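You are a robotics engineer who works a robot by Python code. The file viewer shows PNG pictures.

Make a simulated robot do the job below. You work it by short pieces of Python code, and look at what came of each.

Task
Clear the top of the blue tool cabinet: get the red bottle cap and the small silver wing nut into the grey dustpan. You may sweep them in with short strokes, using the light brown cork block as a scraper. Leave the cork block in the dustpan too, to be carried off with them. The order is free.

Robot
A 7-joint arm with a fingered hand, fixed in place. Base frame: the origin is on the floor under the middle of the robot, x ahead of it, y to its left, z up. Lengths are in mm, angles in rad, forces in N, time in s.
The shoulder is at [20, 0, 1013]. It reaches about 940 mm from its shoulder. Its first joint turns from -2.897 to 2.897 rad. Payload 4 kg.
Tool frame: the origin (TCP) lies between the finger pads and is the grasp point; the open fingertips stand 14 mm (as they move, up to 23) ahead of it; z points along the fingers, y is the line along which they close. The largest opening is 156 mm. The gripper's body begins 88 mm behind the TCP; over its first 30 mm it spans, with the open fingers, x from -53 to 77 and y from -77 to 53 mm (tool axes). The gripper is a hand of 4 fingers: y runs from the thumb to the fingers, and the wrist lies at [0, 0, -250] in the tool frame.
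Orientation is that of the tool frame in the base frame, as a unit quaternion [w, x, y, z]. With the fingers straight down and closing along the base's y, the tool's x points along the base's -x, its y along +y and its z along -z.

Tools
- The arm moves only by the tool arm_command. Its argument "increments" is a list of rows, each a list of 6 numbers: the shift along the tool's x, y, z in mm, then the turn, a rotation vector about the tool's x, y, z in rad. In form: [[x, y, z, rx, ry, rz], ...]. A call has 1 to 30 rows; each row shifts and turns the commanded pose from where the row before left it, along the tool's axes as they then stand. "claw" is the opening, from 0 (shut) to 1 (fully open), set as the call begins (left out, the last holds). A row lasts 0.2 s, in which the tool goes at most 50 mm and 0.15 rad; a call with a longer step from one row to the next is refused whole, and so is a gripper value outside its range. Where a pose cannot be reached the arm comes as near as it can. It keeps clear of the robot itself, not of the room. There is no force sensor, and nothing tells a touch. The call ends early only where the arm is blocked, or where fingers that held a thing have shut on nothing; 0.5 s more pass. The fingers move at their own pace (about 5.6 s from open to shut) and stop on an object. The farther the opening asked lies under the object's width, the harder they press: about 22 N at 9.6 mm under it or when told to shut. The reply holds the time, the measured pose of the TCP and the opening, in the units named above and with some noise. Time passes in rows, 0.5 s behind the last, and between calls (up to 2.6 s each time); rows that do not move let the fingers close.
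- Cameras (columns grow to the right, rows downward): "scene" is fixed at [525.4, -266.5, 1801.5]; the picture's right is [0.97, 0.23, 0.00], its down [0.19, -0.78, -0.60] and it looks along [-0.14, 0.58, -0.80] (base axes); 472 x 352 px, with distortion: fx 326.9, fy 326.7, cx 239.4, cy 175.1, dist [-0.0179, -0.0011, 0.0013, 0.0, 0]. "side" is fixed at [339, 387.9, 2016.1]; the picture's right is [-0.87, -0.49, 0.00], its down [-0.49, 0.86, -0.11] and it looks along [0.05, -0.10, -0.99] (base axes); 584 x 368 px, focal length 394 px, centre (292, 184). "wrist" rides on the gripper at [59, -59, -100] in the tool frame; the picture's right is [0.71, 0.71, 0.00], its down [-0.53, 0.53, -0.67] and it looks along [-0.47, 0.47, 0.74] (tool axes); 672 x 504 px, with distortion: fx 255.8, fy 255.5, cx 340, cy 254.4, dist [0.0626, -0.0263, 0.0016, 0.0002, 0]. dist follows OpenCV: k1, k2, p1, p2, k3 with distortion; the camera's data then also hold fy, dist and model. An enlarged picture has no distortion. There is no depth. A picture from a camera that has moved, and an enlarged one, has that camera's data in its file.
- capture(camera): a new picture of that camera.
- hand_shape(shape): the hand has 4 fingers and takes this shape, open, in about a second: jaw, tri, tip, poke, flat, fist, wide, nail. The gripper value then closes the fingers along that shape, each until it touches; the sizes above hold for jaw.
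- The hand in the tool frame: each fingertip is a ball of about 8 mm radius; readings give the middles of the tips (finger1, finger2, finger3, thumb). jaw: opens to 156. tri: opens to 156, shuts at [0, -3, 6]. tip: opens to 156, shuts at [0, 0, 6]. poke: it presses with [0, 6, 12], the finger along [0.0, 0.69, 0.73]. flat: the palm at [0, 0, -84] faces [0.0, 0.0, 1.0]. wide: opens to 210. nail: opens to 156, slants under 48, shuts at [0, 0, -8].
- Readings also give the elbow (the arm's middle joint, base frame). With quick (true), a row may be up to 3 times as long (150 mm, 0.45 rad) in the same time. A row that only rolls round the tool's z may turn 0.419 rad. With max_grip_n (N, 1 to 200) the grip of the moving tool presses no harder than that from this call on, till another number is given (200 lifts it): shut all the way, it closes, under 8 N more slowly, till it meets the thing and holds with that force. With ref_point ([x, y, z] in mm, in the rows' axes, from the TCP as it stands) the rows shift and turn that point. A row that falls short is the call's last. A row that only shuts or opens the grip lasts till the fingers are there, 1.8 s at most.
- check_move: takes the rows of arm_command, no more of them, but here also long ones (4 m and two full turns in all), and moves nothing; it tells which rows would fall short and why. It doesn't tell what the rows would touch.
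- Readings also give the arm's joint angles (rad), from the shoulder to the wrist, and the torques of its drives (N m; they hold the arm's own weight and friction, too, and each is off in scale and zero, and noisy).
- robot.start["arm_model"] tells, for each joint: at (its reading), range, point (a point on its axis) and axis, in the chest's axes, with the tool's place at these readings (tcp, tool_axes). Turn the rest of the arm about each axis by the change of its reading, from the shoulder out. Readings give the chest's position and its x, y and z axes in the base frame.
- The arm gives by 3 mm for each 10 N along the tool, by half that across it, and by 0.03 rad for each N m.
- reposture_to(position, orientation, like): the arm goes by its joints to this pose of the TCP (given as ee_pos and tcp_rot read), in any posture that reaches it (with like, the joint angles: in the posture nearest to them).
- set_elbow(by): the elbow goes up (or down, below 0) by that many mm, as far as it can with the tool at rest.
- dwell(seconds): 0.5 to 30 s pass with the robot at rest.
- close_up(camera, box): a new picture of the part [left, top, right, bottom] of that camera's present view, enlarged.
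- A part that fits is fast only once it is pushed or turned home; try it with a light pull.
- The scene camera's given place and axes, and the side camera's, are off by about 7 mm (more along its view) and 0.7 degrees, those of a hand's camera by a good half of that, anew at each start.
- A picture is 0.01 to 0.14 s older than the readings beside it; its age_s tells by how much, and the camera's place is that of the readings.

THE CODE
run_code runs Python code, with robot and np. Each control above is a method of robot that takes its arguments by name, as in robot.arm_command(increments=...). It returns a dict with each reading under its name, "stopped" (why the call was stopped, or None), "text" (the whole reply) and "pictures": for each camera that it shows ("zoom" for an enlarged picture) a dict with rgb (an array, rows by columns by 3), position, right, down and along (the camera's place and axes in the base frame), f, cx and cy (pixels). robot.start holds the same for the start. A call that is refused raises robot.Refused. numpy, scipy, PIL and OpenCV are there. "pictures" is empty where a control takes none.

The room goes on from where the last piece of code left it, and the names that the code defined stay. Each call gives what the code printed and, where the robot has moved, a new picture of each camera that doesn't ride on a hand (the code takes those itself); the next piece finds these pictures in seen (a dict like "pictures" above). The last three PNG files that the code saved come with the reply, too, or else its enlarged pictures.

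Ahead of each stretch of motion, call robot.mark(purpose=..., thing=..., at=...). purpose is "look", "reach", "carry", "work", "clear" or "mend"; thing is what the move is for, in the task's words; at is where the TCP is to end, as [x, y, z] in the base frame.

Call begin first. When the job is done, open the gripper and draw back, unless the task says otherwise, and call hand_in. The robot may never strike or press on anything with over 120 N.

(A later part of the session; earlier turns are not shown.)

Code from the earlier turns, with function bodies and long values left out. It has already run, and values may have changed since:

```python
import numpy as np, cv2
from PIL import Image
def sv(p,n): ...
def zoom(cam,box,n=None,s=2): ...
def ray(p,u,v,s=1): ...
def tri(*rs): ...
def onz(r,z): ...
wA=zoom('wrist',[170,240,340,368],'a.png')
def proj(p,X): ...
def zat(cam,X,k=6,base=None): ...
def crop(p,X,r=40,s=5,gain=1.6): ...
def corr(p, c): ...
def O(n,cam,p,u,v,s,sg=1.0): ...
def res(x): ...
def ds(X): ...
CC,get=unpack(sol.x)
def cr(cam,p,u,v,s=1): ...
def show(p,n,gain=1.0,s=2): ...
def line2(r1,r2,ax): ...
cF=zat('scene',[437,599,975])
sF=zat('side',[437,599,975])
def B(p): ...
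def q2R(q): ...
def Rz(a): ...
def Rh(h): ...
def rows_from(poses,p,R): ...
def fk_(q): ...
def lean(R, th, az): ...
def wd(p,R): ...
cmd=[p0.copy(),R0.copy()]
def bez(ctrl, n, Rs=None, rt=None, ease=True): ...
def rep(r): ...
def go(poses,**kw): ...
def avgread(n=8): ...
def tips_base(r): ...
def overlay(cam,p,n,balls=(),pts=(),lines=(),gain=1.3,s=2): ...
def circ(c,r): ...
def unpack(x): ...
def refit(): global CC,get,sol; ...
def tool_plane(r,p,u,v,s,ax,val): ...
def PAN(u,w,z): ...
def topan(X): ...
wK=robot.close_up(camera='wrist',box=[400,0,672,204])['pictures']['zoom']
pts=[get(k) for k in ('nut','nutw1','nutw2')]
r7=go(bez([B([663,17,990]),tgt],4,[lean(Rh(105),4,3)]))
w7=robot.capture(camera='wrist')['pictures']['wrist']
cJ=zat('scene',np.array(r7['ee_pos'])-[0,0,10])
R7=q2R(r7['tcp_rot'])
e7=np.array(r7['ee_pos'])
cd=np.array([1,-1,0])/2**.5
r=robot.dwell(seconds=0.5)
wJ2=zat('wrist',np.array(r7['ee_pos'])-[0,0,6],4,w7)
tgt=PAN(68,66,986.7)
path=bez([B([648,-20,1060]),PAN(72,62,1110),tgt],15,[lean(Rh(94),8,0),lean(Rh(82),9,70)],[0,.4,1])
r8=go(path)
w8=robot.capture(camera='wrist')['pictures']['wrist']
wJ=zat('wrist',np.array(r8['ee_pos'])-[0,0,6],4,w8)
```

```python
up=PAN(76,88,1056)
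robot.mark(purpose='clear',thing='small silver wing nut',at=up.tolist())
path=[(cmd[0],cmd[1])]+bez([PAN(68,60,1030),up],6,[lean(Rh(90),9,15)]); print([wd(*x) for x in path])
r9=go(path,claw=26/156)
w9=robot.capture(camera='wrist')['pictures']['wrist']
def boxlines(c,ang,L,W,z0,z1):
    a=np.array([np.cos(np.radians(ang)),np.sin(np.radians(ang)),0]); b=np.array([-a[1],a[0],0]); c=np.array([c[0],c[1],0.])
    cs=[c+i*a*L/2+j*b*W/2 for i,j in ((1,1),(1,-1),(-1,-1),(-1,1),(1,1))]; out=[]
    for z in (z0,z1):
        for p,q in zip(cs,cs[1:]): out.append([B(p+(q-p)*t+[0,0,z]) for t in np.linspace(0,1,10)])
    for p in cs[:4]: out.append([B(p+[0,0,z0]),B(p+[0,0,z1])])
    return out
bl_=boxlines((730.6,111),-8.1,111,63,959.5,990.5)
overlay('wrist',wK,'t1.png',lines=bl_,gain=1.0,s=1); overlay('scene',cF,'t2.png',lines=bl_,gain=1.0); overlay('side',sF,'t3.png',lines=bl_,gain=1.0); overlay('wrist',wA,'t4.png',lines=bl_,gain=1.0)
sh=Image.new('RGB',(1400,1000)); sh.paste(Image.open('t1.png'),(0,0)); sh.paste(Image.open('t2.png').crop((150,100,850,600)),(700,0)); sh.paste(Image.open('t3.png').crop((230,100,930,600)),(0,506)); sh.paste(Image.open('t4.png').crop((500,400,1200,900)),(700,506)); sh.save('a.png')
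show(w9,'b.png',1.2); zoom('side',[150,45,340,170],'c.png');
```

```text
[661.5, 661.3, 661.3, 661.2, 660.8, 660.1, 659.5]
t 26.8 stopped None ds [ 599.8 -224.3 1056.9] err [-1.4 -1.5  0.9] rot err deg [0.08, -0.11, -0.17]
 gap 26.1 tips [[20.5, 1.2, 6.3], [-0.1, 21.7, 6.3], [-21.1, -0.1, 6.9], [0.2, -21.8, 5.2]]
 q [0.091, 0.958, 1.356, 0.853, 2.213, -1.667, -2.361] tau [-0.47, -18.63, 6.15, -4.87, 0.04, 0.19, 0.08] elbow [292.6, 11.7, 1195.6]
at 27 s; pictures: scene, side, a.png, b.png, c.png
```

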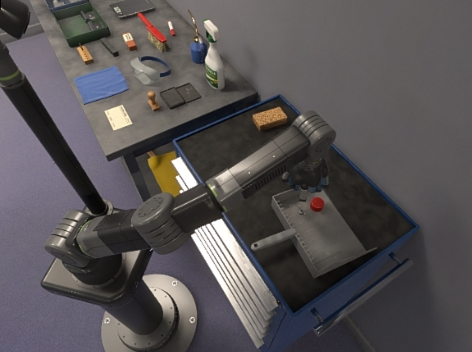

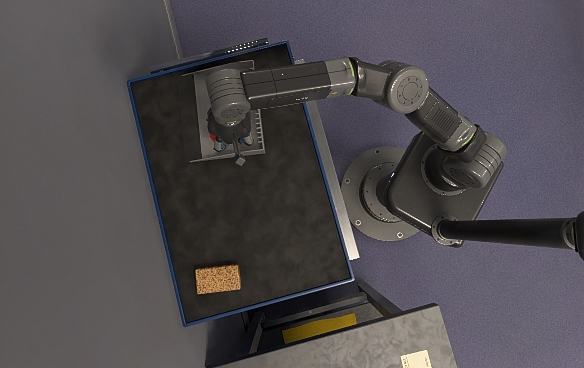

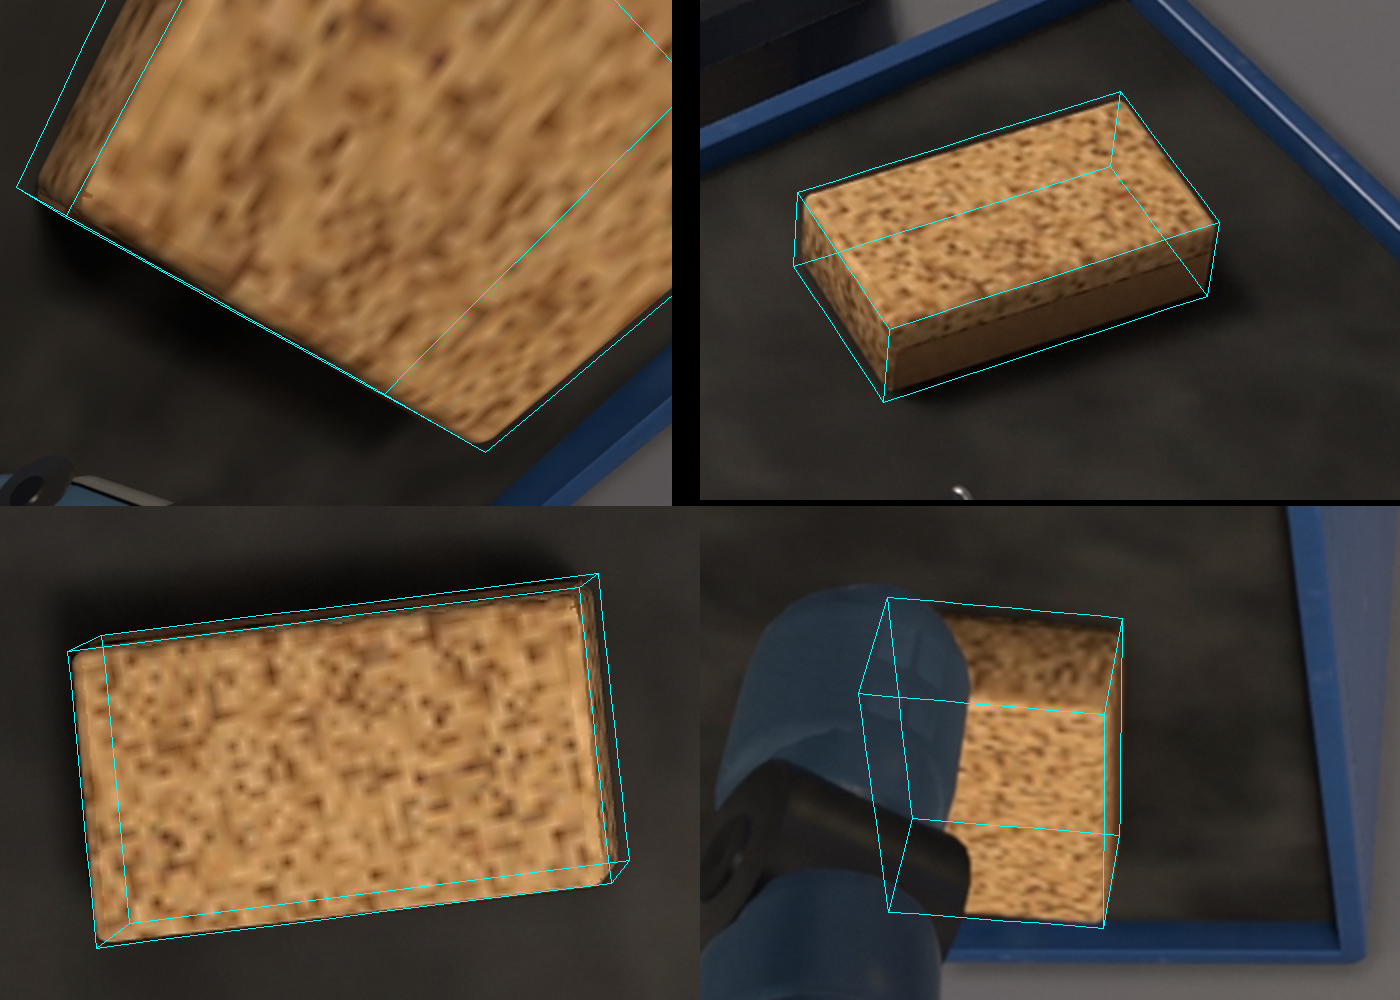

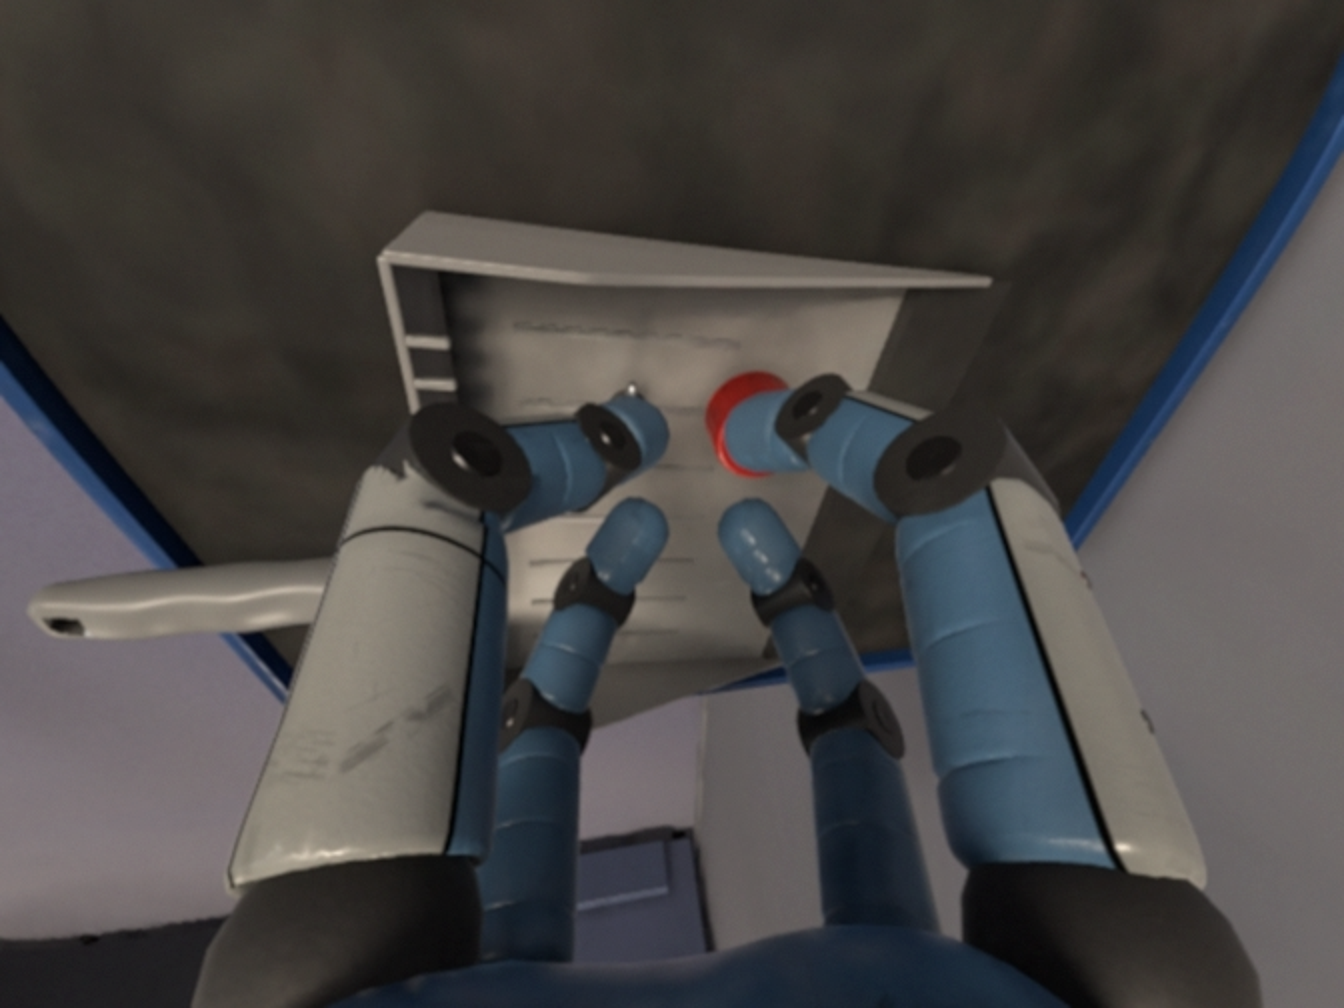

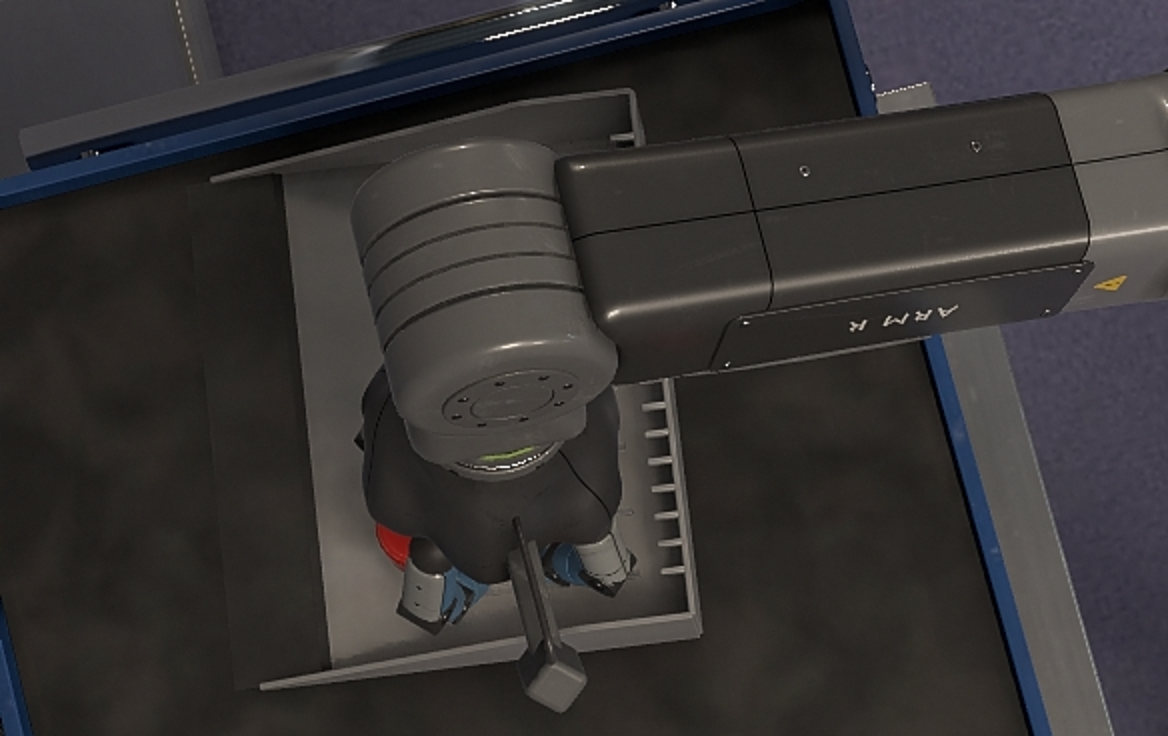

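```python
CA=np.array([np.cos(np.radians(-8.1)),np.sin(np.radians(-8.1)),0]); CCk=np.array([730.8,111.4,0])
Rg=lean(Rh(126.9),14,-8.1)
grasp=B(CCk-24.8*CA+[0,0,981.5])-6*Rg[:,2]
print(ds(grasp),wd(grasp,Rg))
robot.mark(purpose='reach',thing='light brown cork block',at=grasp.tolist())
r=robot.hand_shape(shape='tri'); rep(r); print(r['text'])
show(robot.capture(camera='wrist')['pictures']['wrist'],'a.png',1.2)
```

```text
[704.8 115.1 987.3] 681.1
t 27.7 stopped None ds [ 600.9 -224.9 1057.2] err [-0.2 -1.1  1.2] rot err deg [0.08, -0.11, -0.17]
 gap 148.7 tips [[85.0, 0.1, 7.4], [0.1, 83.7, 6.4], [-84.2, -0.3, 7.3], [0.3, -85.3, 7.8]]
 q [0.091, 0.958, 1.356, 0.853, 2.213, -1.667, -2.36] tau [-0.22, -18.89, 6.08, -5.0, 0.08, 0.14, 0.09] elbow [294.2, 9.0, 1192.3]
time: 27.7
ee_pos: [583.9, 265.9, 1057.2]
tcp_rot: [-0.02, 0.706, 0.704, 0.077]
finger_gap: 148.7
shape: tri
fingertips: [[85.0, 0.1, 7.4], [0.1, 83.7, 6.4], [-84.2, -0.3, 7.3], [0.3, -85.3, 7.8]]
joint angles: [0.091, 0.958, 1.356, 0.853, 2.213, -1.667, -2.36]
joint torques: [-0.22, -18.89, 6.08, -5.0, 0.08, 0.14, 0.09]
elbow: [294.2, 9.0, 1192.3]
chest position: [0.1, -0.3, 1012.3]
chest axes: [[1.0, 0.0, 0.0], [0.0, 1.0, 0.0], [0.0, 0.0, 1.0]]
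at 28 s; pictures: scene, side, a.png
```

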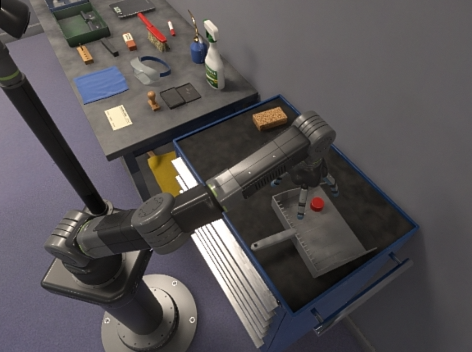

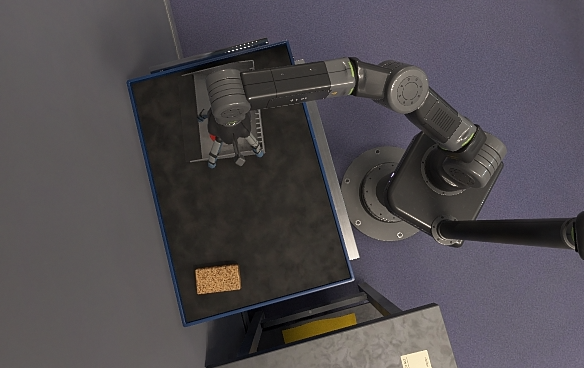

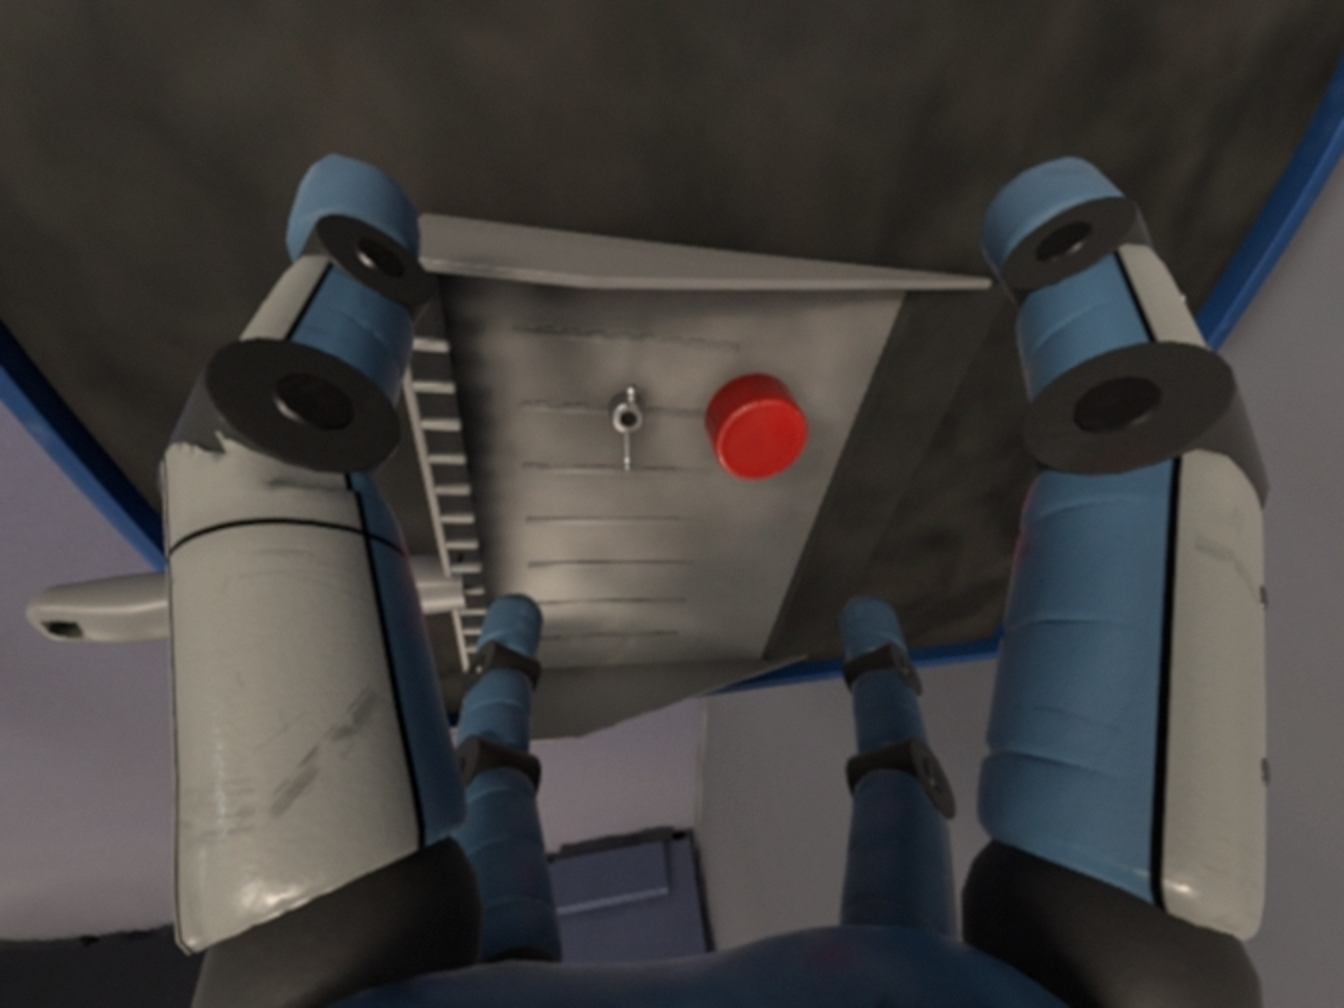

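```python
w10=robot.capture(camera='wrist')['pictures']['wrist']
print('nut in pan',topan(onz(cr('wrist',w10,628,418,2),972.5)),topan(onz(cr('wrist',w10,627,465,2),982)))
Rhov=lean(Rh(126.9),15,-8.1); hov=grasp-38*Rg[:,2]+B([3,0,0])
path=bez([B([640,-60,1080]),B([685,115,1075]),hov],13,[Rhov]); print([wd(*x) for x in path])
robot.mark(purpose='reach',thing='light brown cork block',at=hov.tolist())
r11=go(path,claw=76/156)
w11=robot.capture(camera='wrist')['pictures']['wrist']
bl_=boxlines(CCk,-8.1,109.5,62,960,990)
tb=[(X,8) for X in tips_base(r11)]
overlay('wrist',w11,'a.png',tb,lines=bl_,gain=1.1); overlay('scene',zat('scene',grasp,4.5),'b.png',tb,lines=bl_,gain=1.3)
```

```text
nut in pan [ 66.5  61.1 972.5] [ 66.4  45.  982. ]
[657.9, 655.6, 653.4, 652.0, 652.3, 654.4, 658.6, 664.4, 671.2, 678.0, 683.3, 685.4, 684.4]
t 30.9 stopped None ds [ 697.6  117.  1022.2] err [-1.2 -0.4 -2. ] rot err deg [0.04, 0.02, 0.03]
 gap 75.7 tips [[45.4, 0.2, 5.2], [0.7, 45.1, 6.1], [-44.0, 0.0, 5.8], [-0.4, -46.6, 5.9]]
 q [-0.714, 1.082, 1.241, 0.548, 1.953, -1.609, -2.559] tau [-0.35, -21.14, 4.39, -4.14, -0.25, 0.18, 0.07] elbow [218.6, 219.5, 1157.4]
a.png [844.8 357.1]
a.png [798.1 556.7]
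a.png [584.1 556.7]
a.png [535.6 352.6]
b.png [400.2 211.7]
b.png [551.9 231.2]
b.png [502.3 358.7]
b.png [346.  341.7]
at 31 s; pictures: scene, side, a.png, b.png
```

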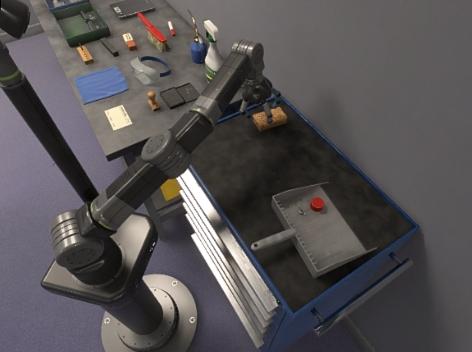

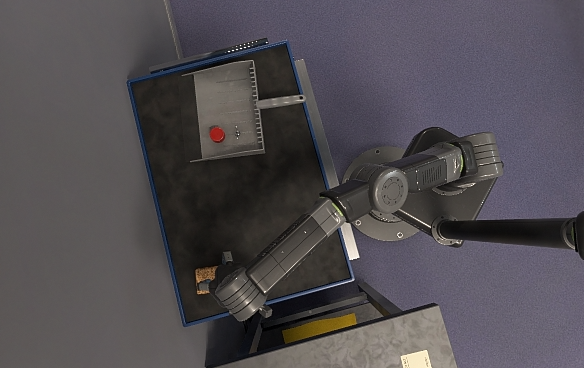

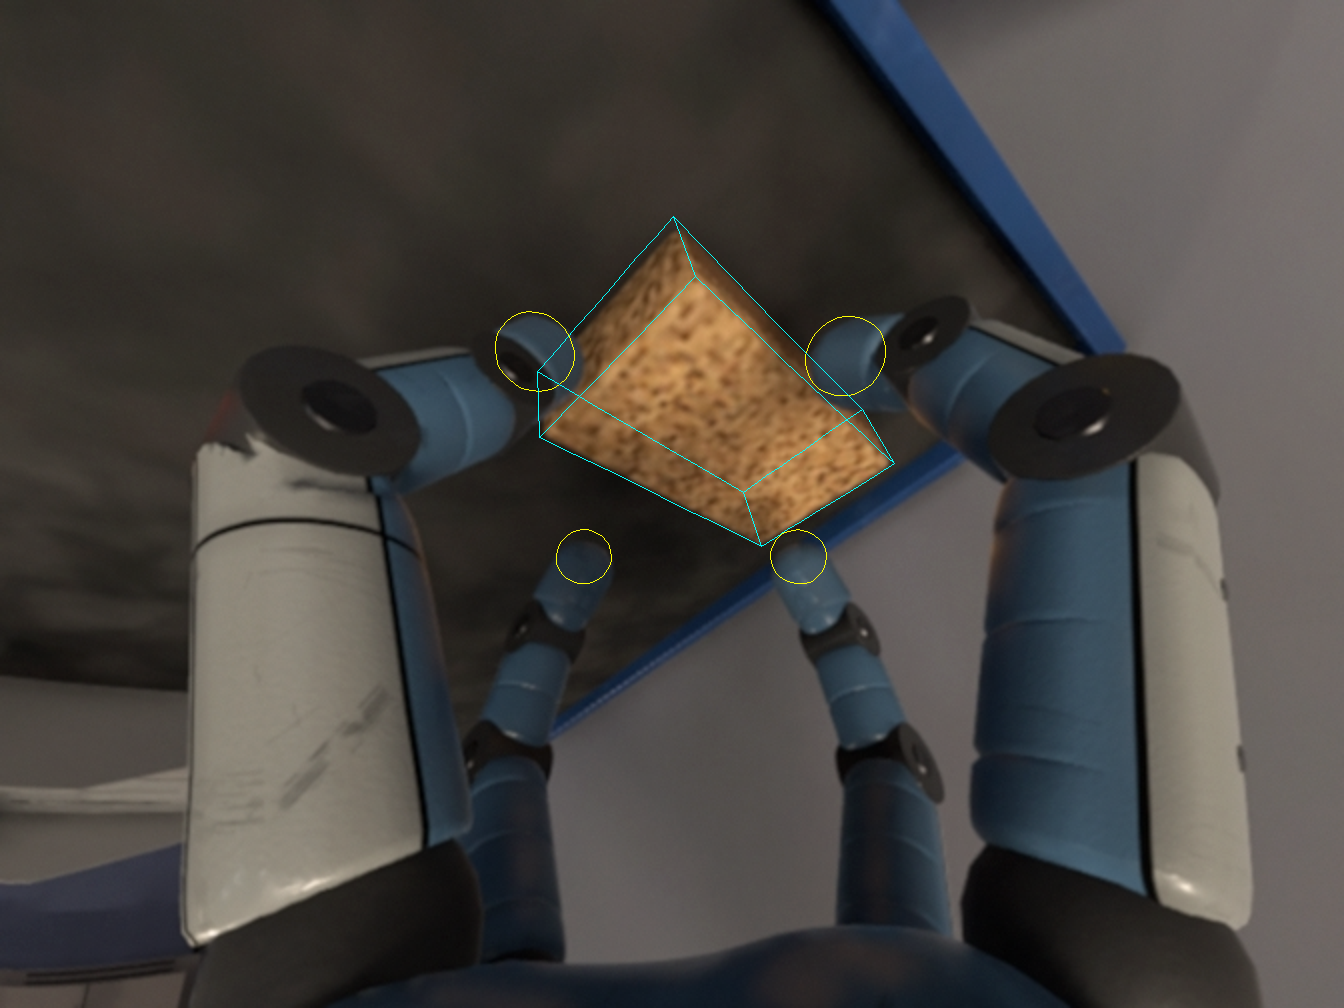

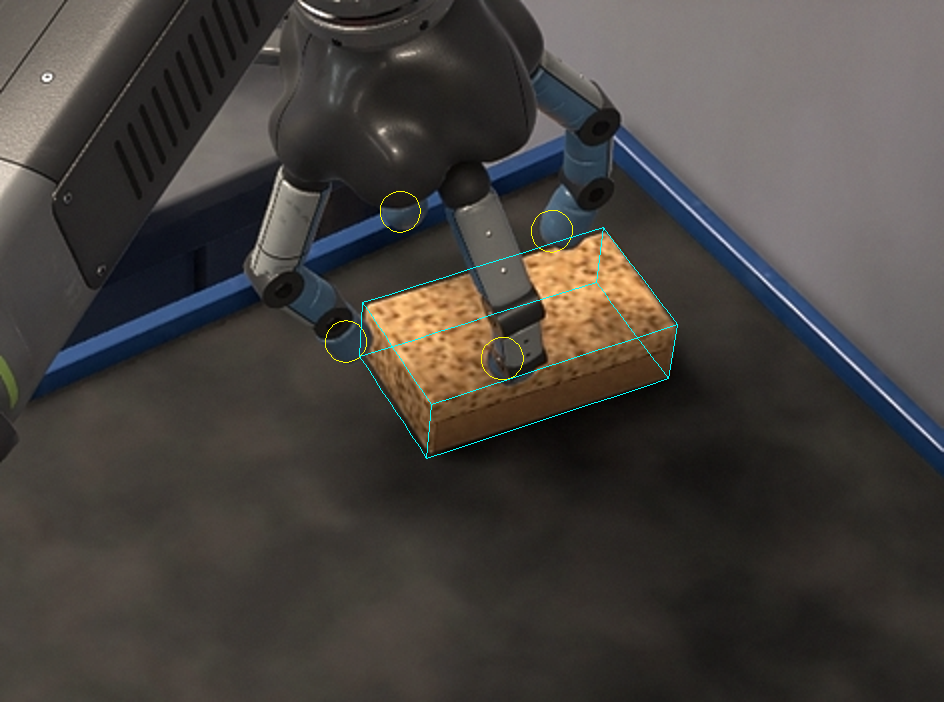

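```python
Rg=lean(Rh(126.9),20,-8.1)
grasp=B(CCk-26*CA+[0,0,985.8])-6*Rg[:,2]
path=bez([grasp-18*Rg[:,2]+B([2,0,0]),grasp],6,[Rg])
CB=np.array([-CA[1],CA[0],0])
def tocork(X): x=ds(X)-CCk; return np.array([x@CA,x@CB,x[2]-960])
for p,R in path: print([tocork(p+R@np.array(t)) for t in ([44,0,6],[0,44,6],[-44,0,6],[0,-44,6])])
robot.mark(purpose='reach',thing='light brown cork block',at=grasp.tolist())
r12=go(path,claw=72/156)
print([tocork(X) for X in tips_base(r12)])
w12=robot.capture(camera='wrist')['pictures']['wrist']
tb=[(X,8) for X in tips_base(r12)]
overlay('wrist',zat('wrist',grasp,2.2,w12),'a.png',tb,lines=bl_,gain=1.2); overlay('scene',zat('scene',grasp,6),'b.png',tb,lines=bl_,gain=1.3)
```

```text
[array([-30.8,  44.4,  55.2]), array([11.6,  0.4, 66.9]), array([-30.8, -43.6,  55.2]), array([-73.2,   0.4,  43.4])]
[array([-30.3,  44.3,  49.2]), array([11.9,  0.3, 61.7]), array([-30.3, -43.7,  49.2]), array([-72.5,   0.3,  36.8])]
[array([-29.4,  44.2,  42. ]), array([12.6,  0.2, 55.2]), array([-29.4, -43.8,  42. ]), array([-71.4,   0.2,  28.7])]
[array([-28.1,  44.1,  34.7]), array([13.6,  0.1, 48.8]), array([-28.1, -43.9,  34.7]), array([-69.8,   0.1,  20.7])]
[array([-26.8,  44.1,  28.9]), array([14.7,  0.1, 43.6]), array([-26.8, -43.9,  28.9]), array([-68.3,   0.1,  14.2])]
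[array([-26. ,  44. ,  25.8]), array([15.3, -0. , 40.8]), array([-26. , -44. ,  25.8]), array([-67.3,  -0. ,  10.8])]
t 32.7 stopped None ds [702.9 115.5 991.3] err [-0.2  0.  -0.1] rot err deg [-0.05, -0.01, -0.09]
 gap 71.4 tips [[43.5, -0.2, 6.6], [0.3, 44.2, 5.8], [-43.8, 1.1, 6.1], [-0.2, -43.5, 6.2]]
 q [-0.55, 1.047, 1.25, 0.88, 1.932, -1.421, -2.403] tau [-0.23, -20.61, 6.2, -4.81, -0.32, 0.32, 0.12] elbow [247.3, 183.1, 1163.2]
[array([-26.1,  43.7,  25. ]), array([15.3,  0.4, 40.9]), array([-25.2, -43.6,  26. ]), array([-67. ,   0. ,  10.6])]
a.png [1020.   234.4]
a.png [931.9 669.2]
a.png [469.5 670.5]
a.png [385.9 238.3]
b.png [393.2 251.8]
b.png [582.6 264.8]
b.png [525.8 435.6]
b.png [332.4 416.8]
at 33 s; pictures: scene, side, a.png, b.png
```

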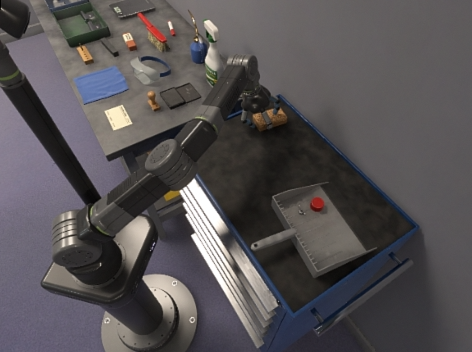

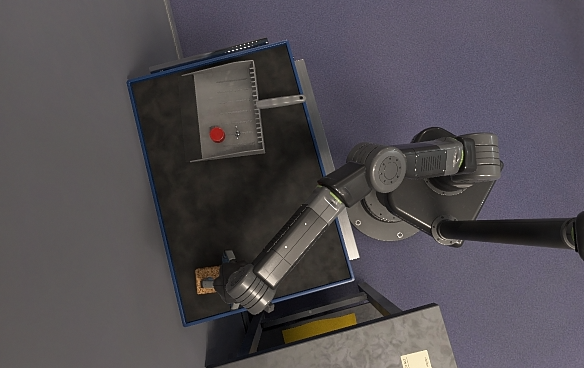

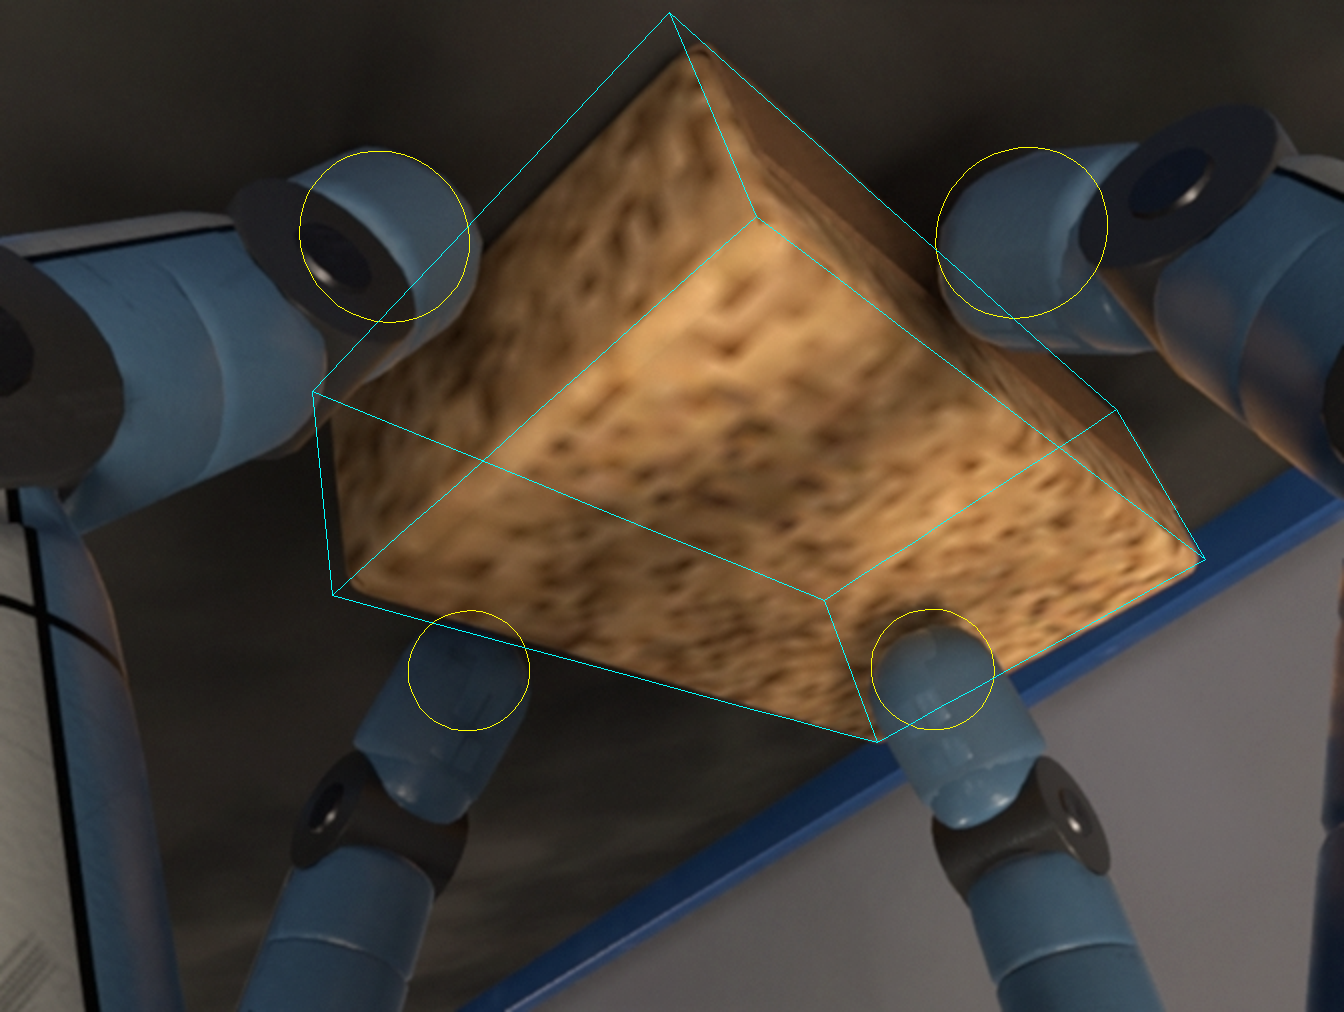

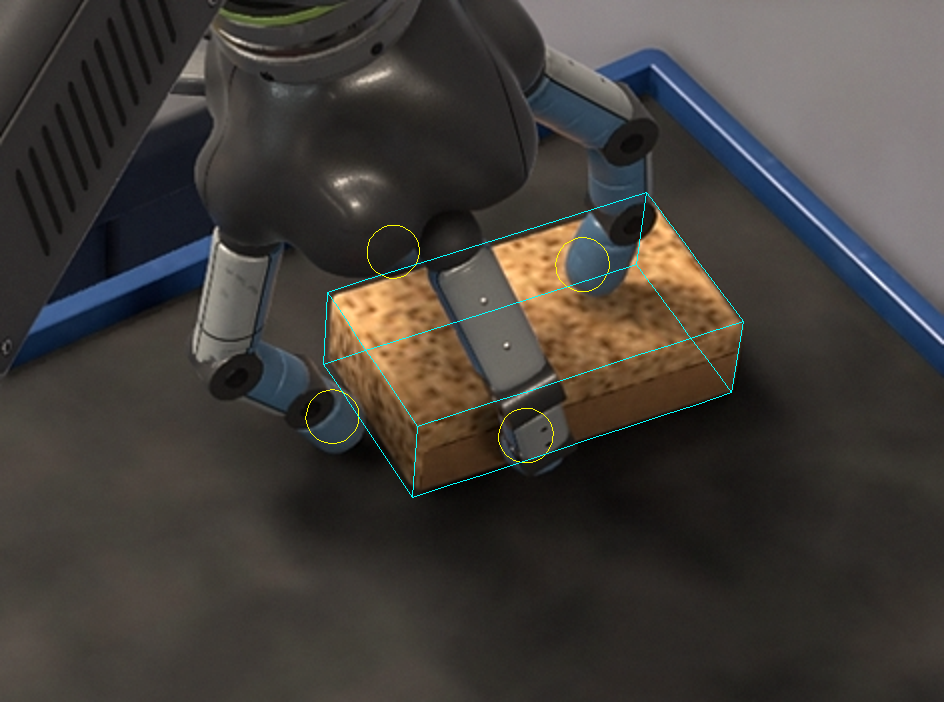

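```python
tgt=cmd[0]+B(0.8*CA+[0,0,-1.8])
robot.mark(purpose='reach',thing='light brown cork block',at=tgt.tolist())
r13=go([(tgt,cmd[1]),(tgt,cmd[1])],claw=0,max_grip_n=10)
print([tocork(X) for X in tips_base(r13)])
w13=robot.capture(camera='wrist')['pictures']['wrist']
tb=[(X,8) for X in tips_base(r13)]
overlay('wrist',zat('wrist',grasp,2.2,w12),'a.png',tb,lines=bl_,gain=1.2); overlay('scene',zat('scene',grasp,6),'b.png',tb,lines=bl_,gain=1.3)
```

```text
t 33.7 stopped None ds [703.7 116.4 991. ] err [-0.9  0.7  1.4] rot err deg [0.07, -0.32, -0.16]
 gap 60.1 tips [[39.1, 0.4, 7.7], [0.0, 39.3, 6.8], [-37.9, 0.3, 6.0], [-0.5, -39.3, 7.2]]
 q [-0.55, 1.045, 1.25, 0.885, 1.929, -1.414, -2.398] tau [-0.52, -18.32, 5.6, -3.67, 0.11, -0.05, 0.11] elbow [246.4, 179.4, 1165.3]
[array([-24.4,  40.2,  23.8]), array([11.7,  1. , 38.3]), array([-25.3, -36.8,  25.6]), array([-61.9,   0.7,  10.6])]
a.png [988.9 264.4]
a.png [910.5 647.5]
a.png [498.2 647.1]
a.png [429.5 264.8]
b.png [403.  260.2]
b.png [570.3 273.4]
b.png [515.  421.4]
b.png [346.8 410.4]
at 34 s; pictures: scene, side, a.png, b.png
```

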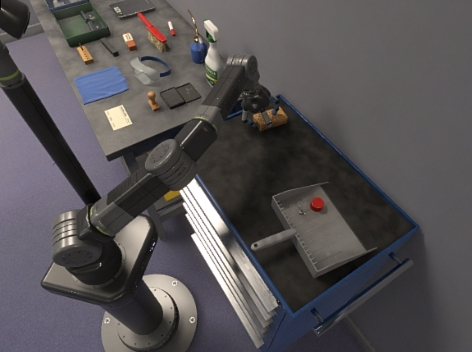

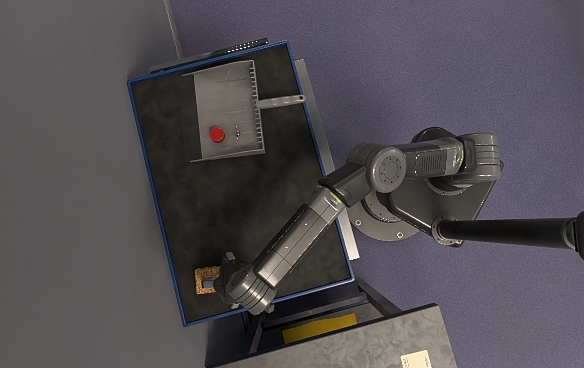

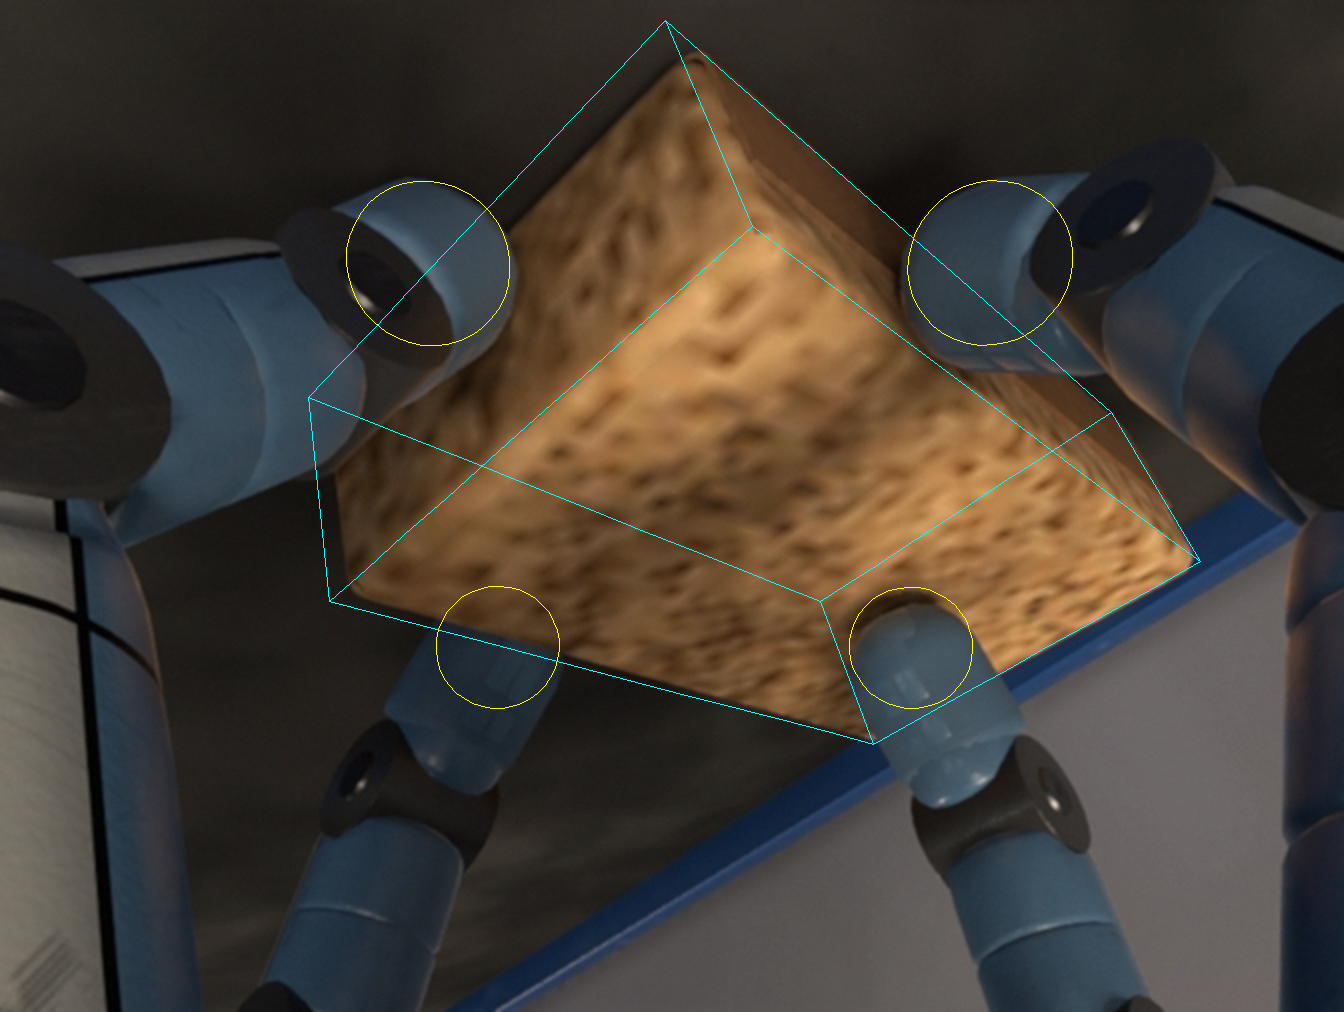

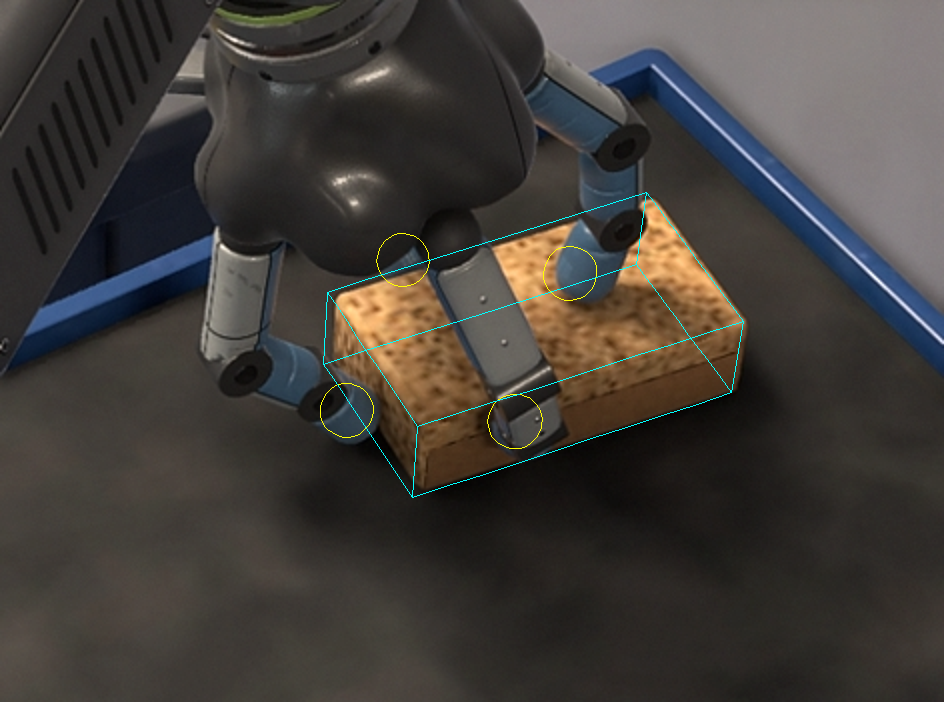

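```python
Rk=q2R(r13['tcp_rot']); ek=np.array(r13['ee_pos'])
box_tool=[[Rk.T@(X-ek) for X in L] for L in boxlines(CCk+1.8*CA+0.5*CB,-8.1,109,62,960.5,990)]
def box_at(p,R): return [[p+R@X for X in L] for L in box_tool]
tgt=cmd[0]+B([-6,-8,26])
robot.mark(purpose='carry',thing='light brown cork block',at=tgt.tolist())
r14=go(bez([cmd[0]+[0,0,17],tgt],4))
w14=robot.capture(camera='wrist')['pictures']['wrist']
e14=np.array(r14['ee_pos']); b14=box_at(e14,q2R(r14['tcp_rot']))
overlay('wrist',zat('wrist',e14,2.2,w14),'a.png',lines=b14,gain=1.2); overlay('scene',zat('scene',e14,6),'b.png',lines=b14,gain=1.3)
```

```text
t 35.1 stopped None ds [ 697.5  108.2 1015.2] err [-0.9  0.4 -0.4] rot err deg [0.02, -0.17, -0.15]
 gap 53.7 tips [[37.8, 0.3, 6.2], [0.1, 19.0, 6.7], [-37.9, 0.3, 6.0], [-0.5, -39.3, 7.2]]
 q [-0.543, 1.018, 1.265, 0.859, 1.946, -1.457, -2.428] tau [-0.54, -19.99, 5.89, -5.1, -0.22, 0.22, 0.09] elbow [245.5, 176.5, 1177.4]
at 36 s; pictures: scene, side, a.png, b.png
```

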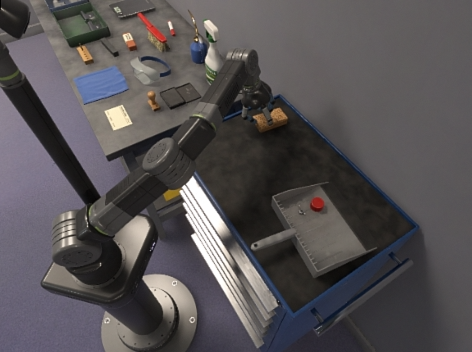

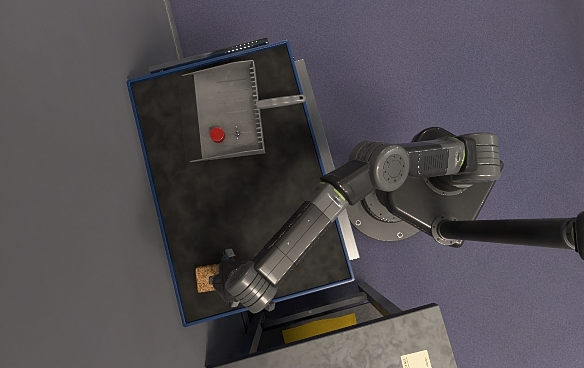

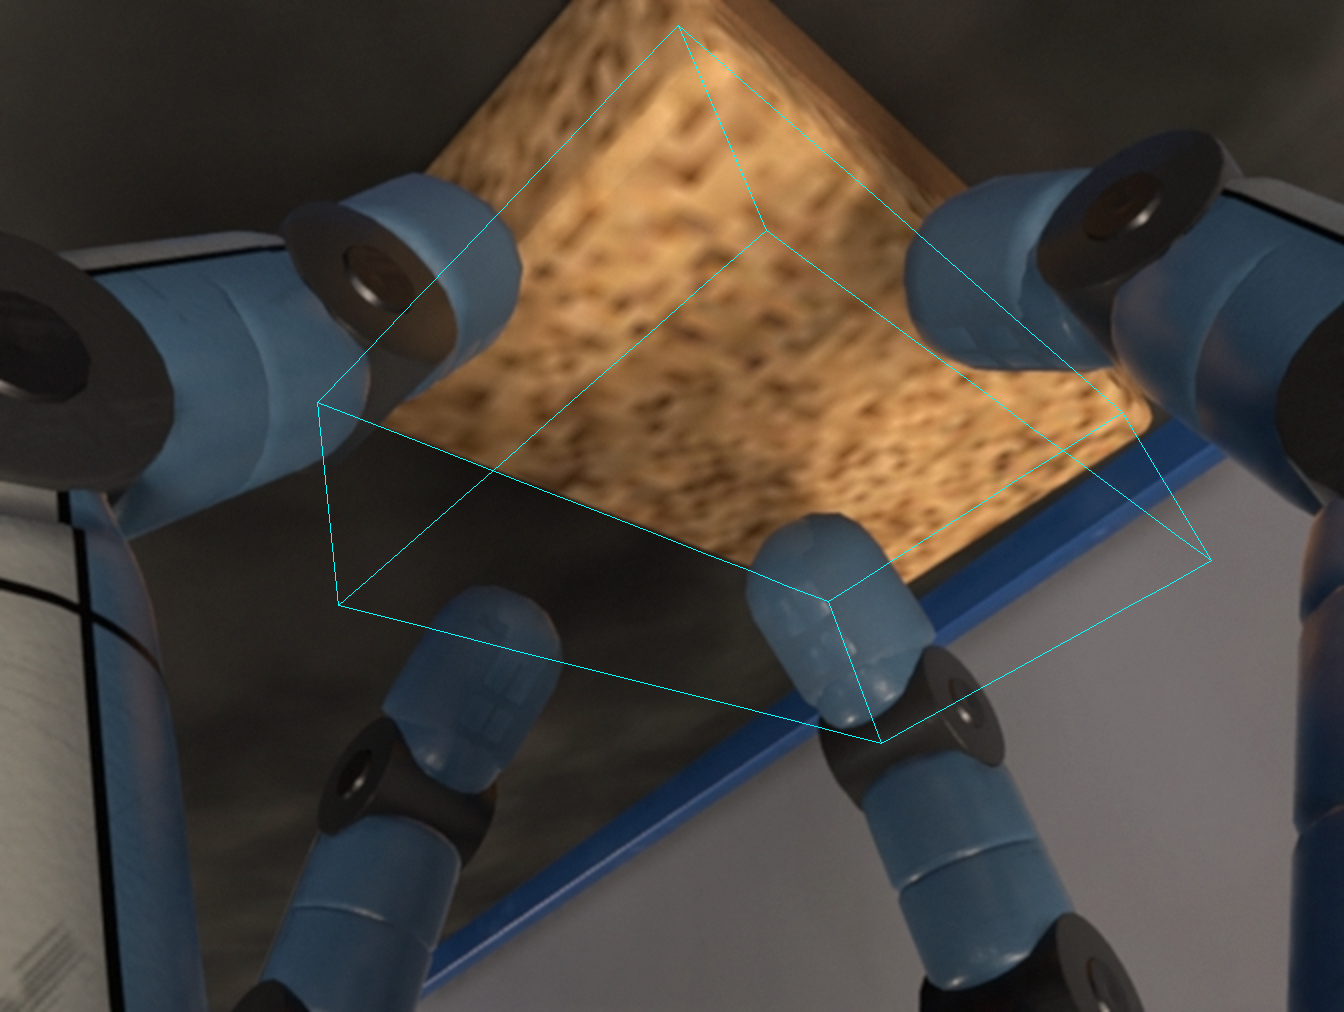

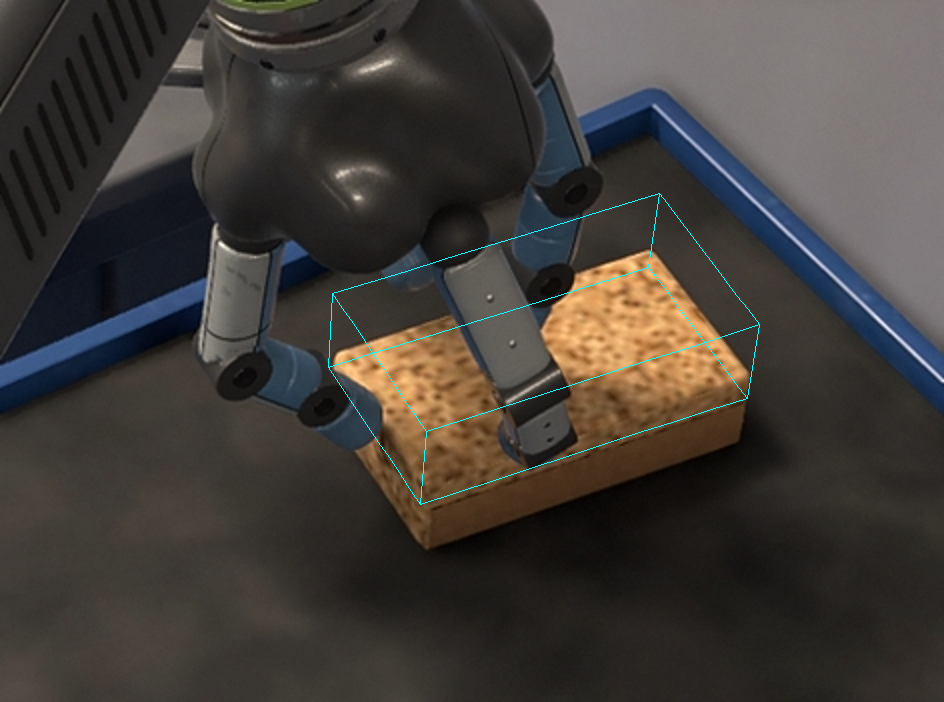

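```python
w15=robot.capture(camera='wrist')['pictures']['wrist']
bl_=boxlines(CCk+1.8*CA+0.5*CB,-8.1,109,62,960.5,990)
overlay('wrist',zat('wrist',B(CCk+[-20,0,985]),1.8,w15),'a.png',lines=bl_,gain=1.2); overlay('scene',zat('scene',e14,5),'b.png',lines=bl_,gain=1.3); overlay('side',zat('side',e14,6),'c.png',lines=bl_,gain=1.3)
for a in (10,13,16):
  for th in (8,9,10,11):
    R=lean(Rh(81.9),th,-8.1); g=B(CCk+(1.8-54.5+a)*CA+[0,0,960.5+9.5+43*np.sin(np.radians(th))])-6*R[:,2]; print(a,th,wd(g,R),round(9.5+82*np.sin(np.radians(th)),1))
```

```text
10 8 688.5 20.9
10 9 684.6 22.3
10 10 680.6 23.7
10 11 676.7 25.1
13 8 691.1 20.9
13 9 687.2 22.3
13 10 683.3 23.7
13 11 679.4 25.1
16 8 693.8 20.9
16 9 689.9 22.3
16 10 686.0 23.7
16 11 682.0 25.1
at 38 s; pictures: a.png, b.png, c.png
```

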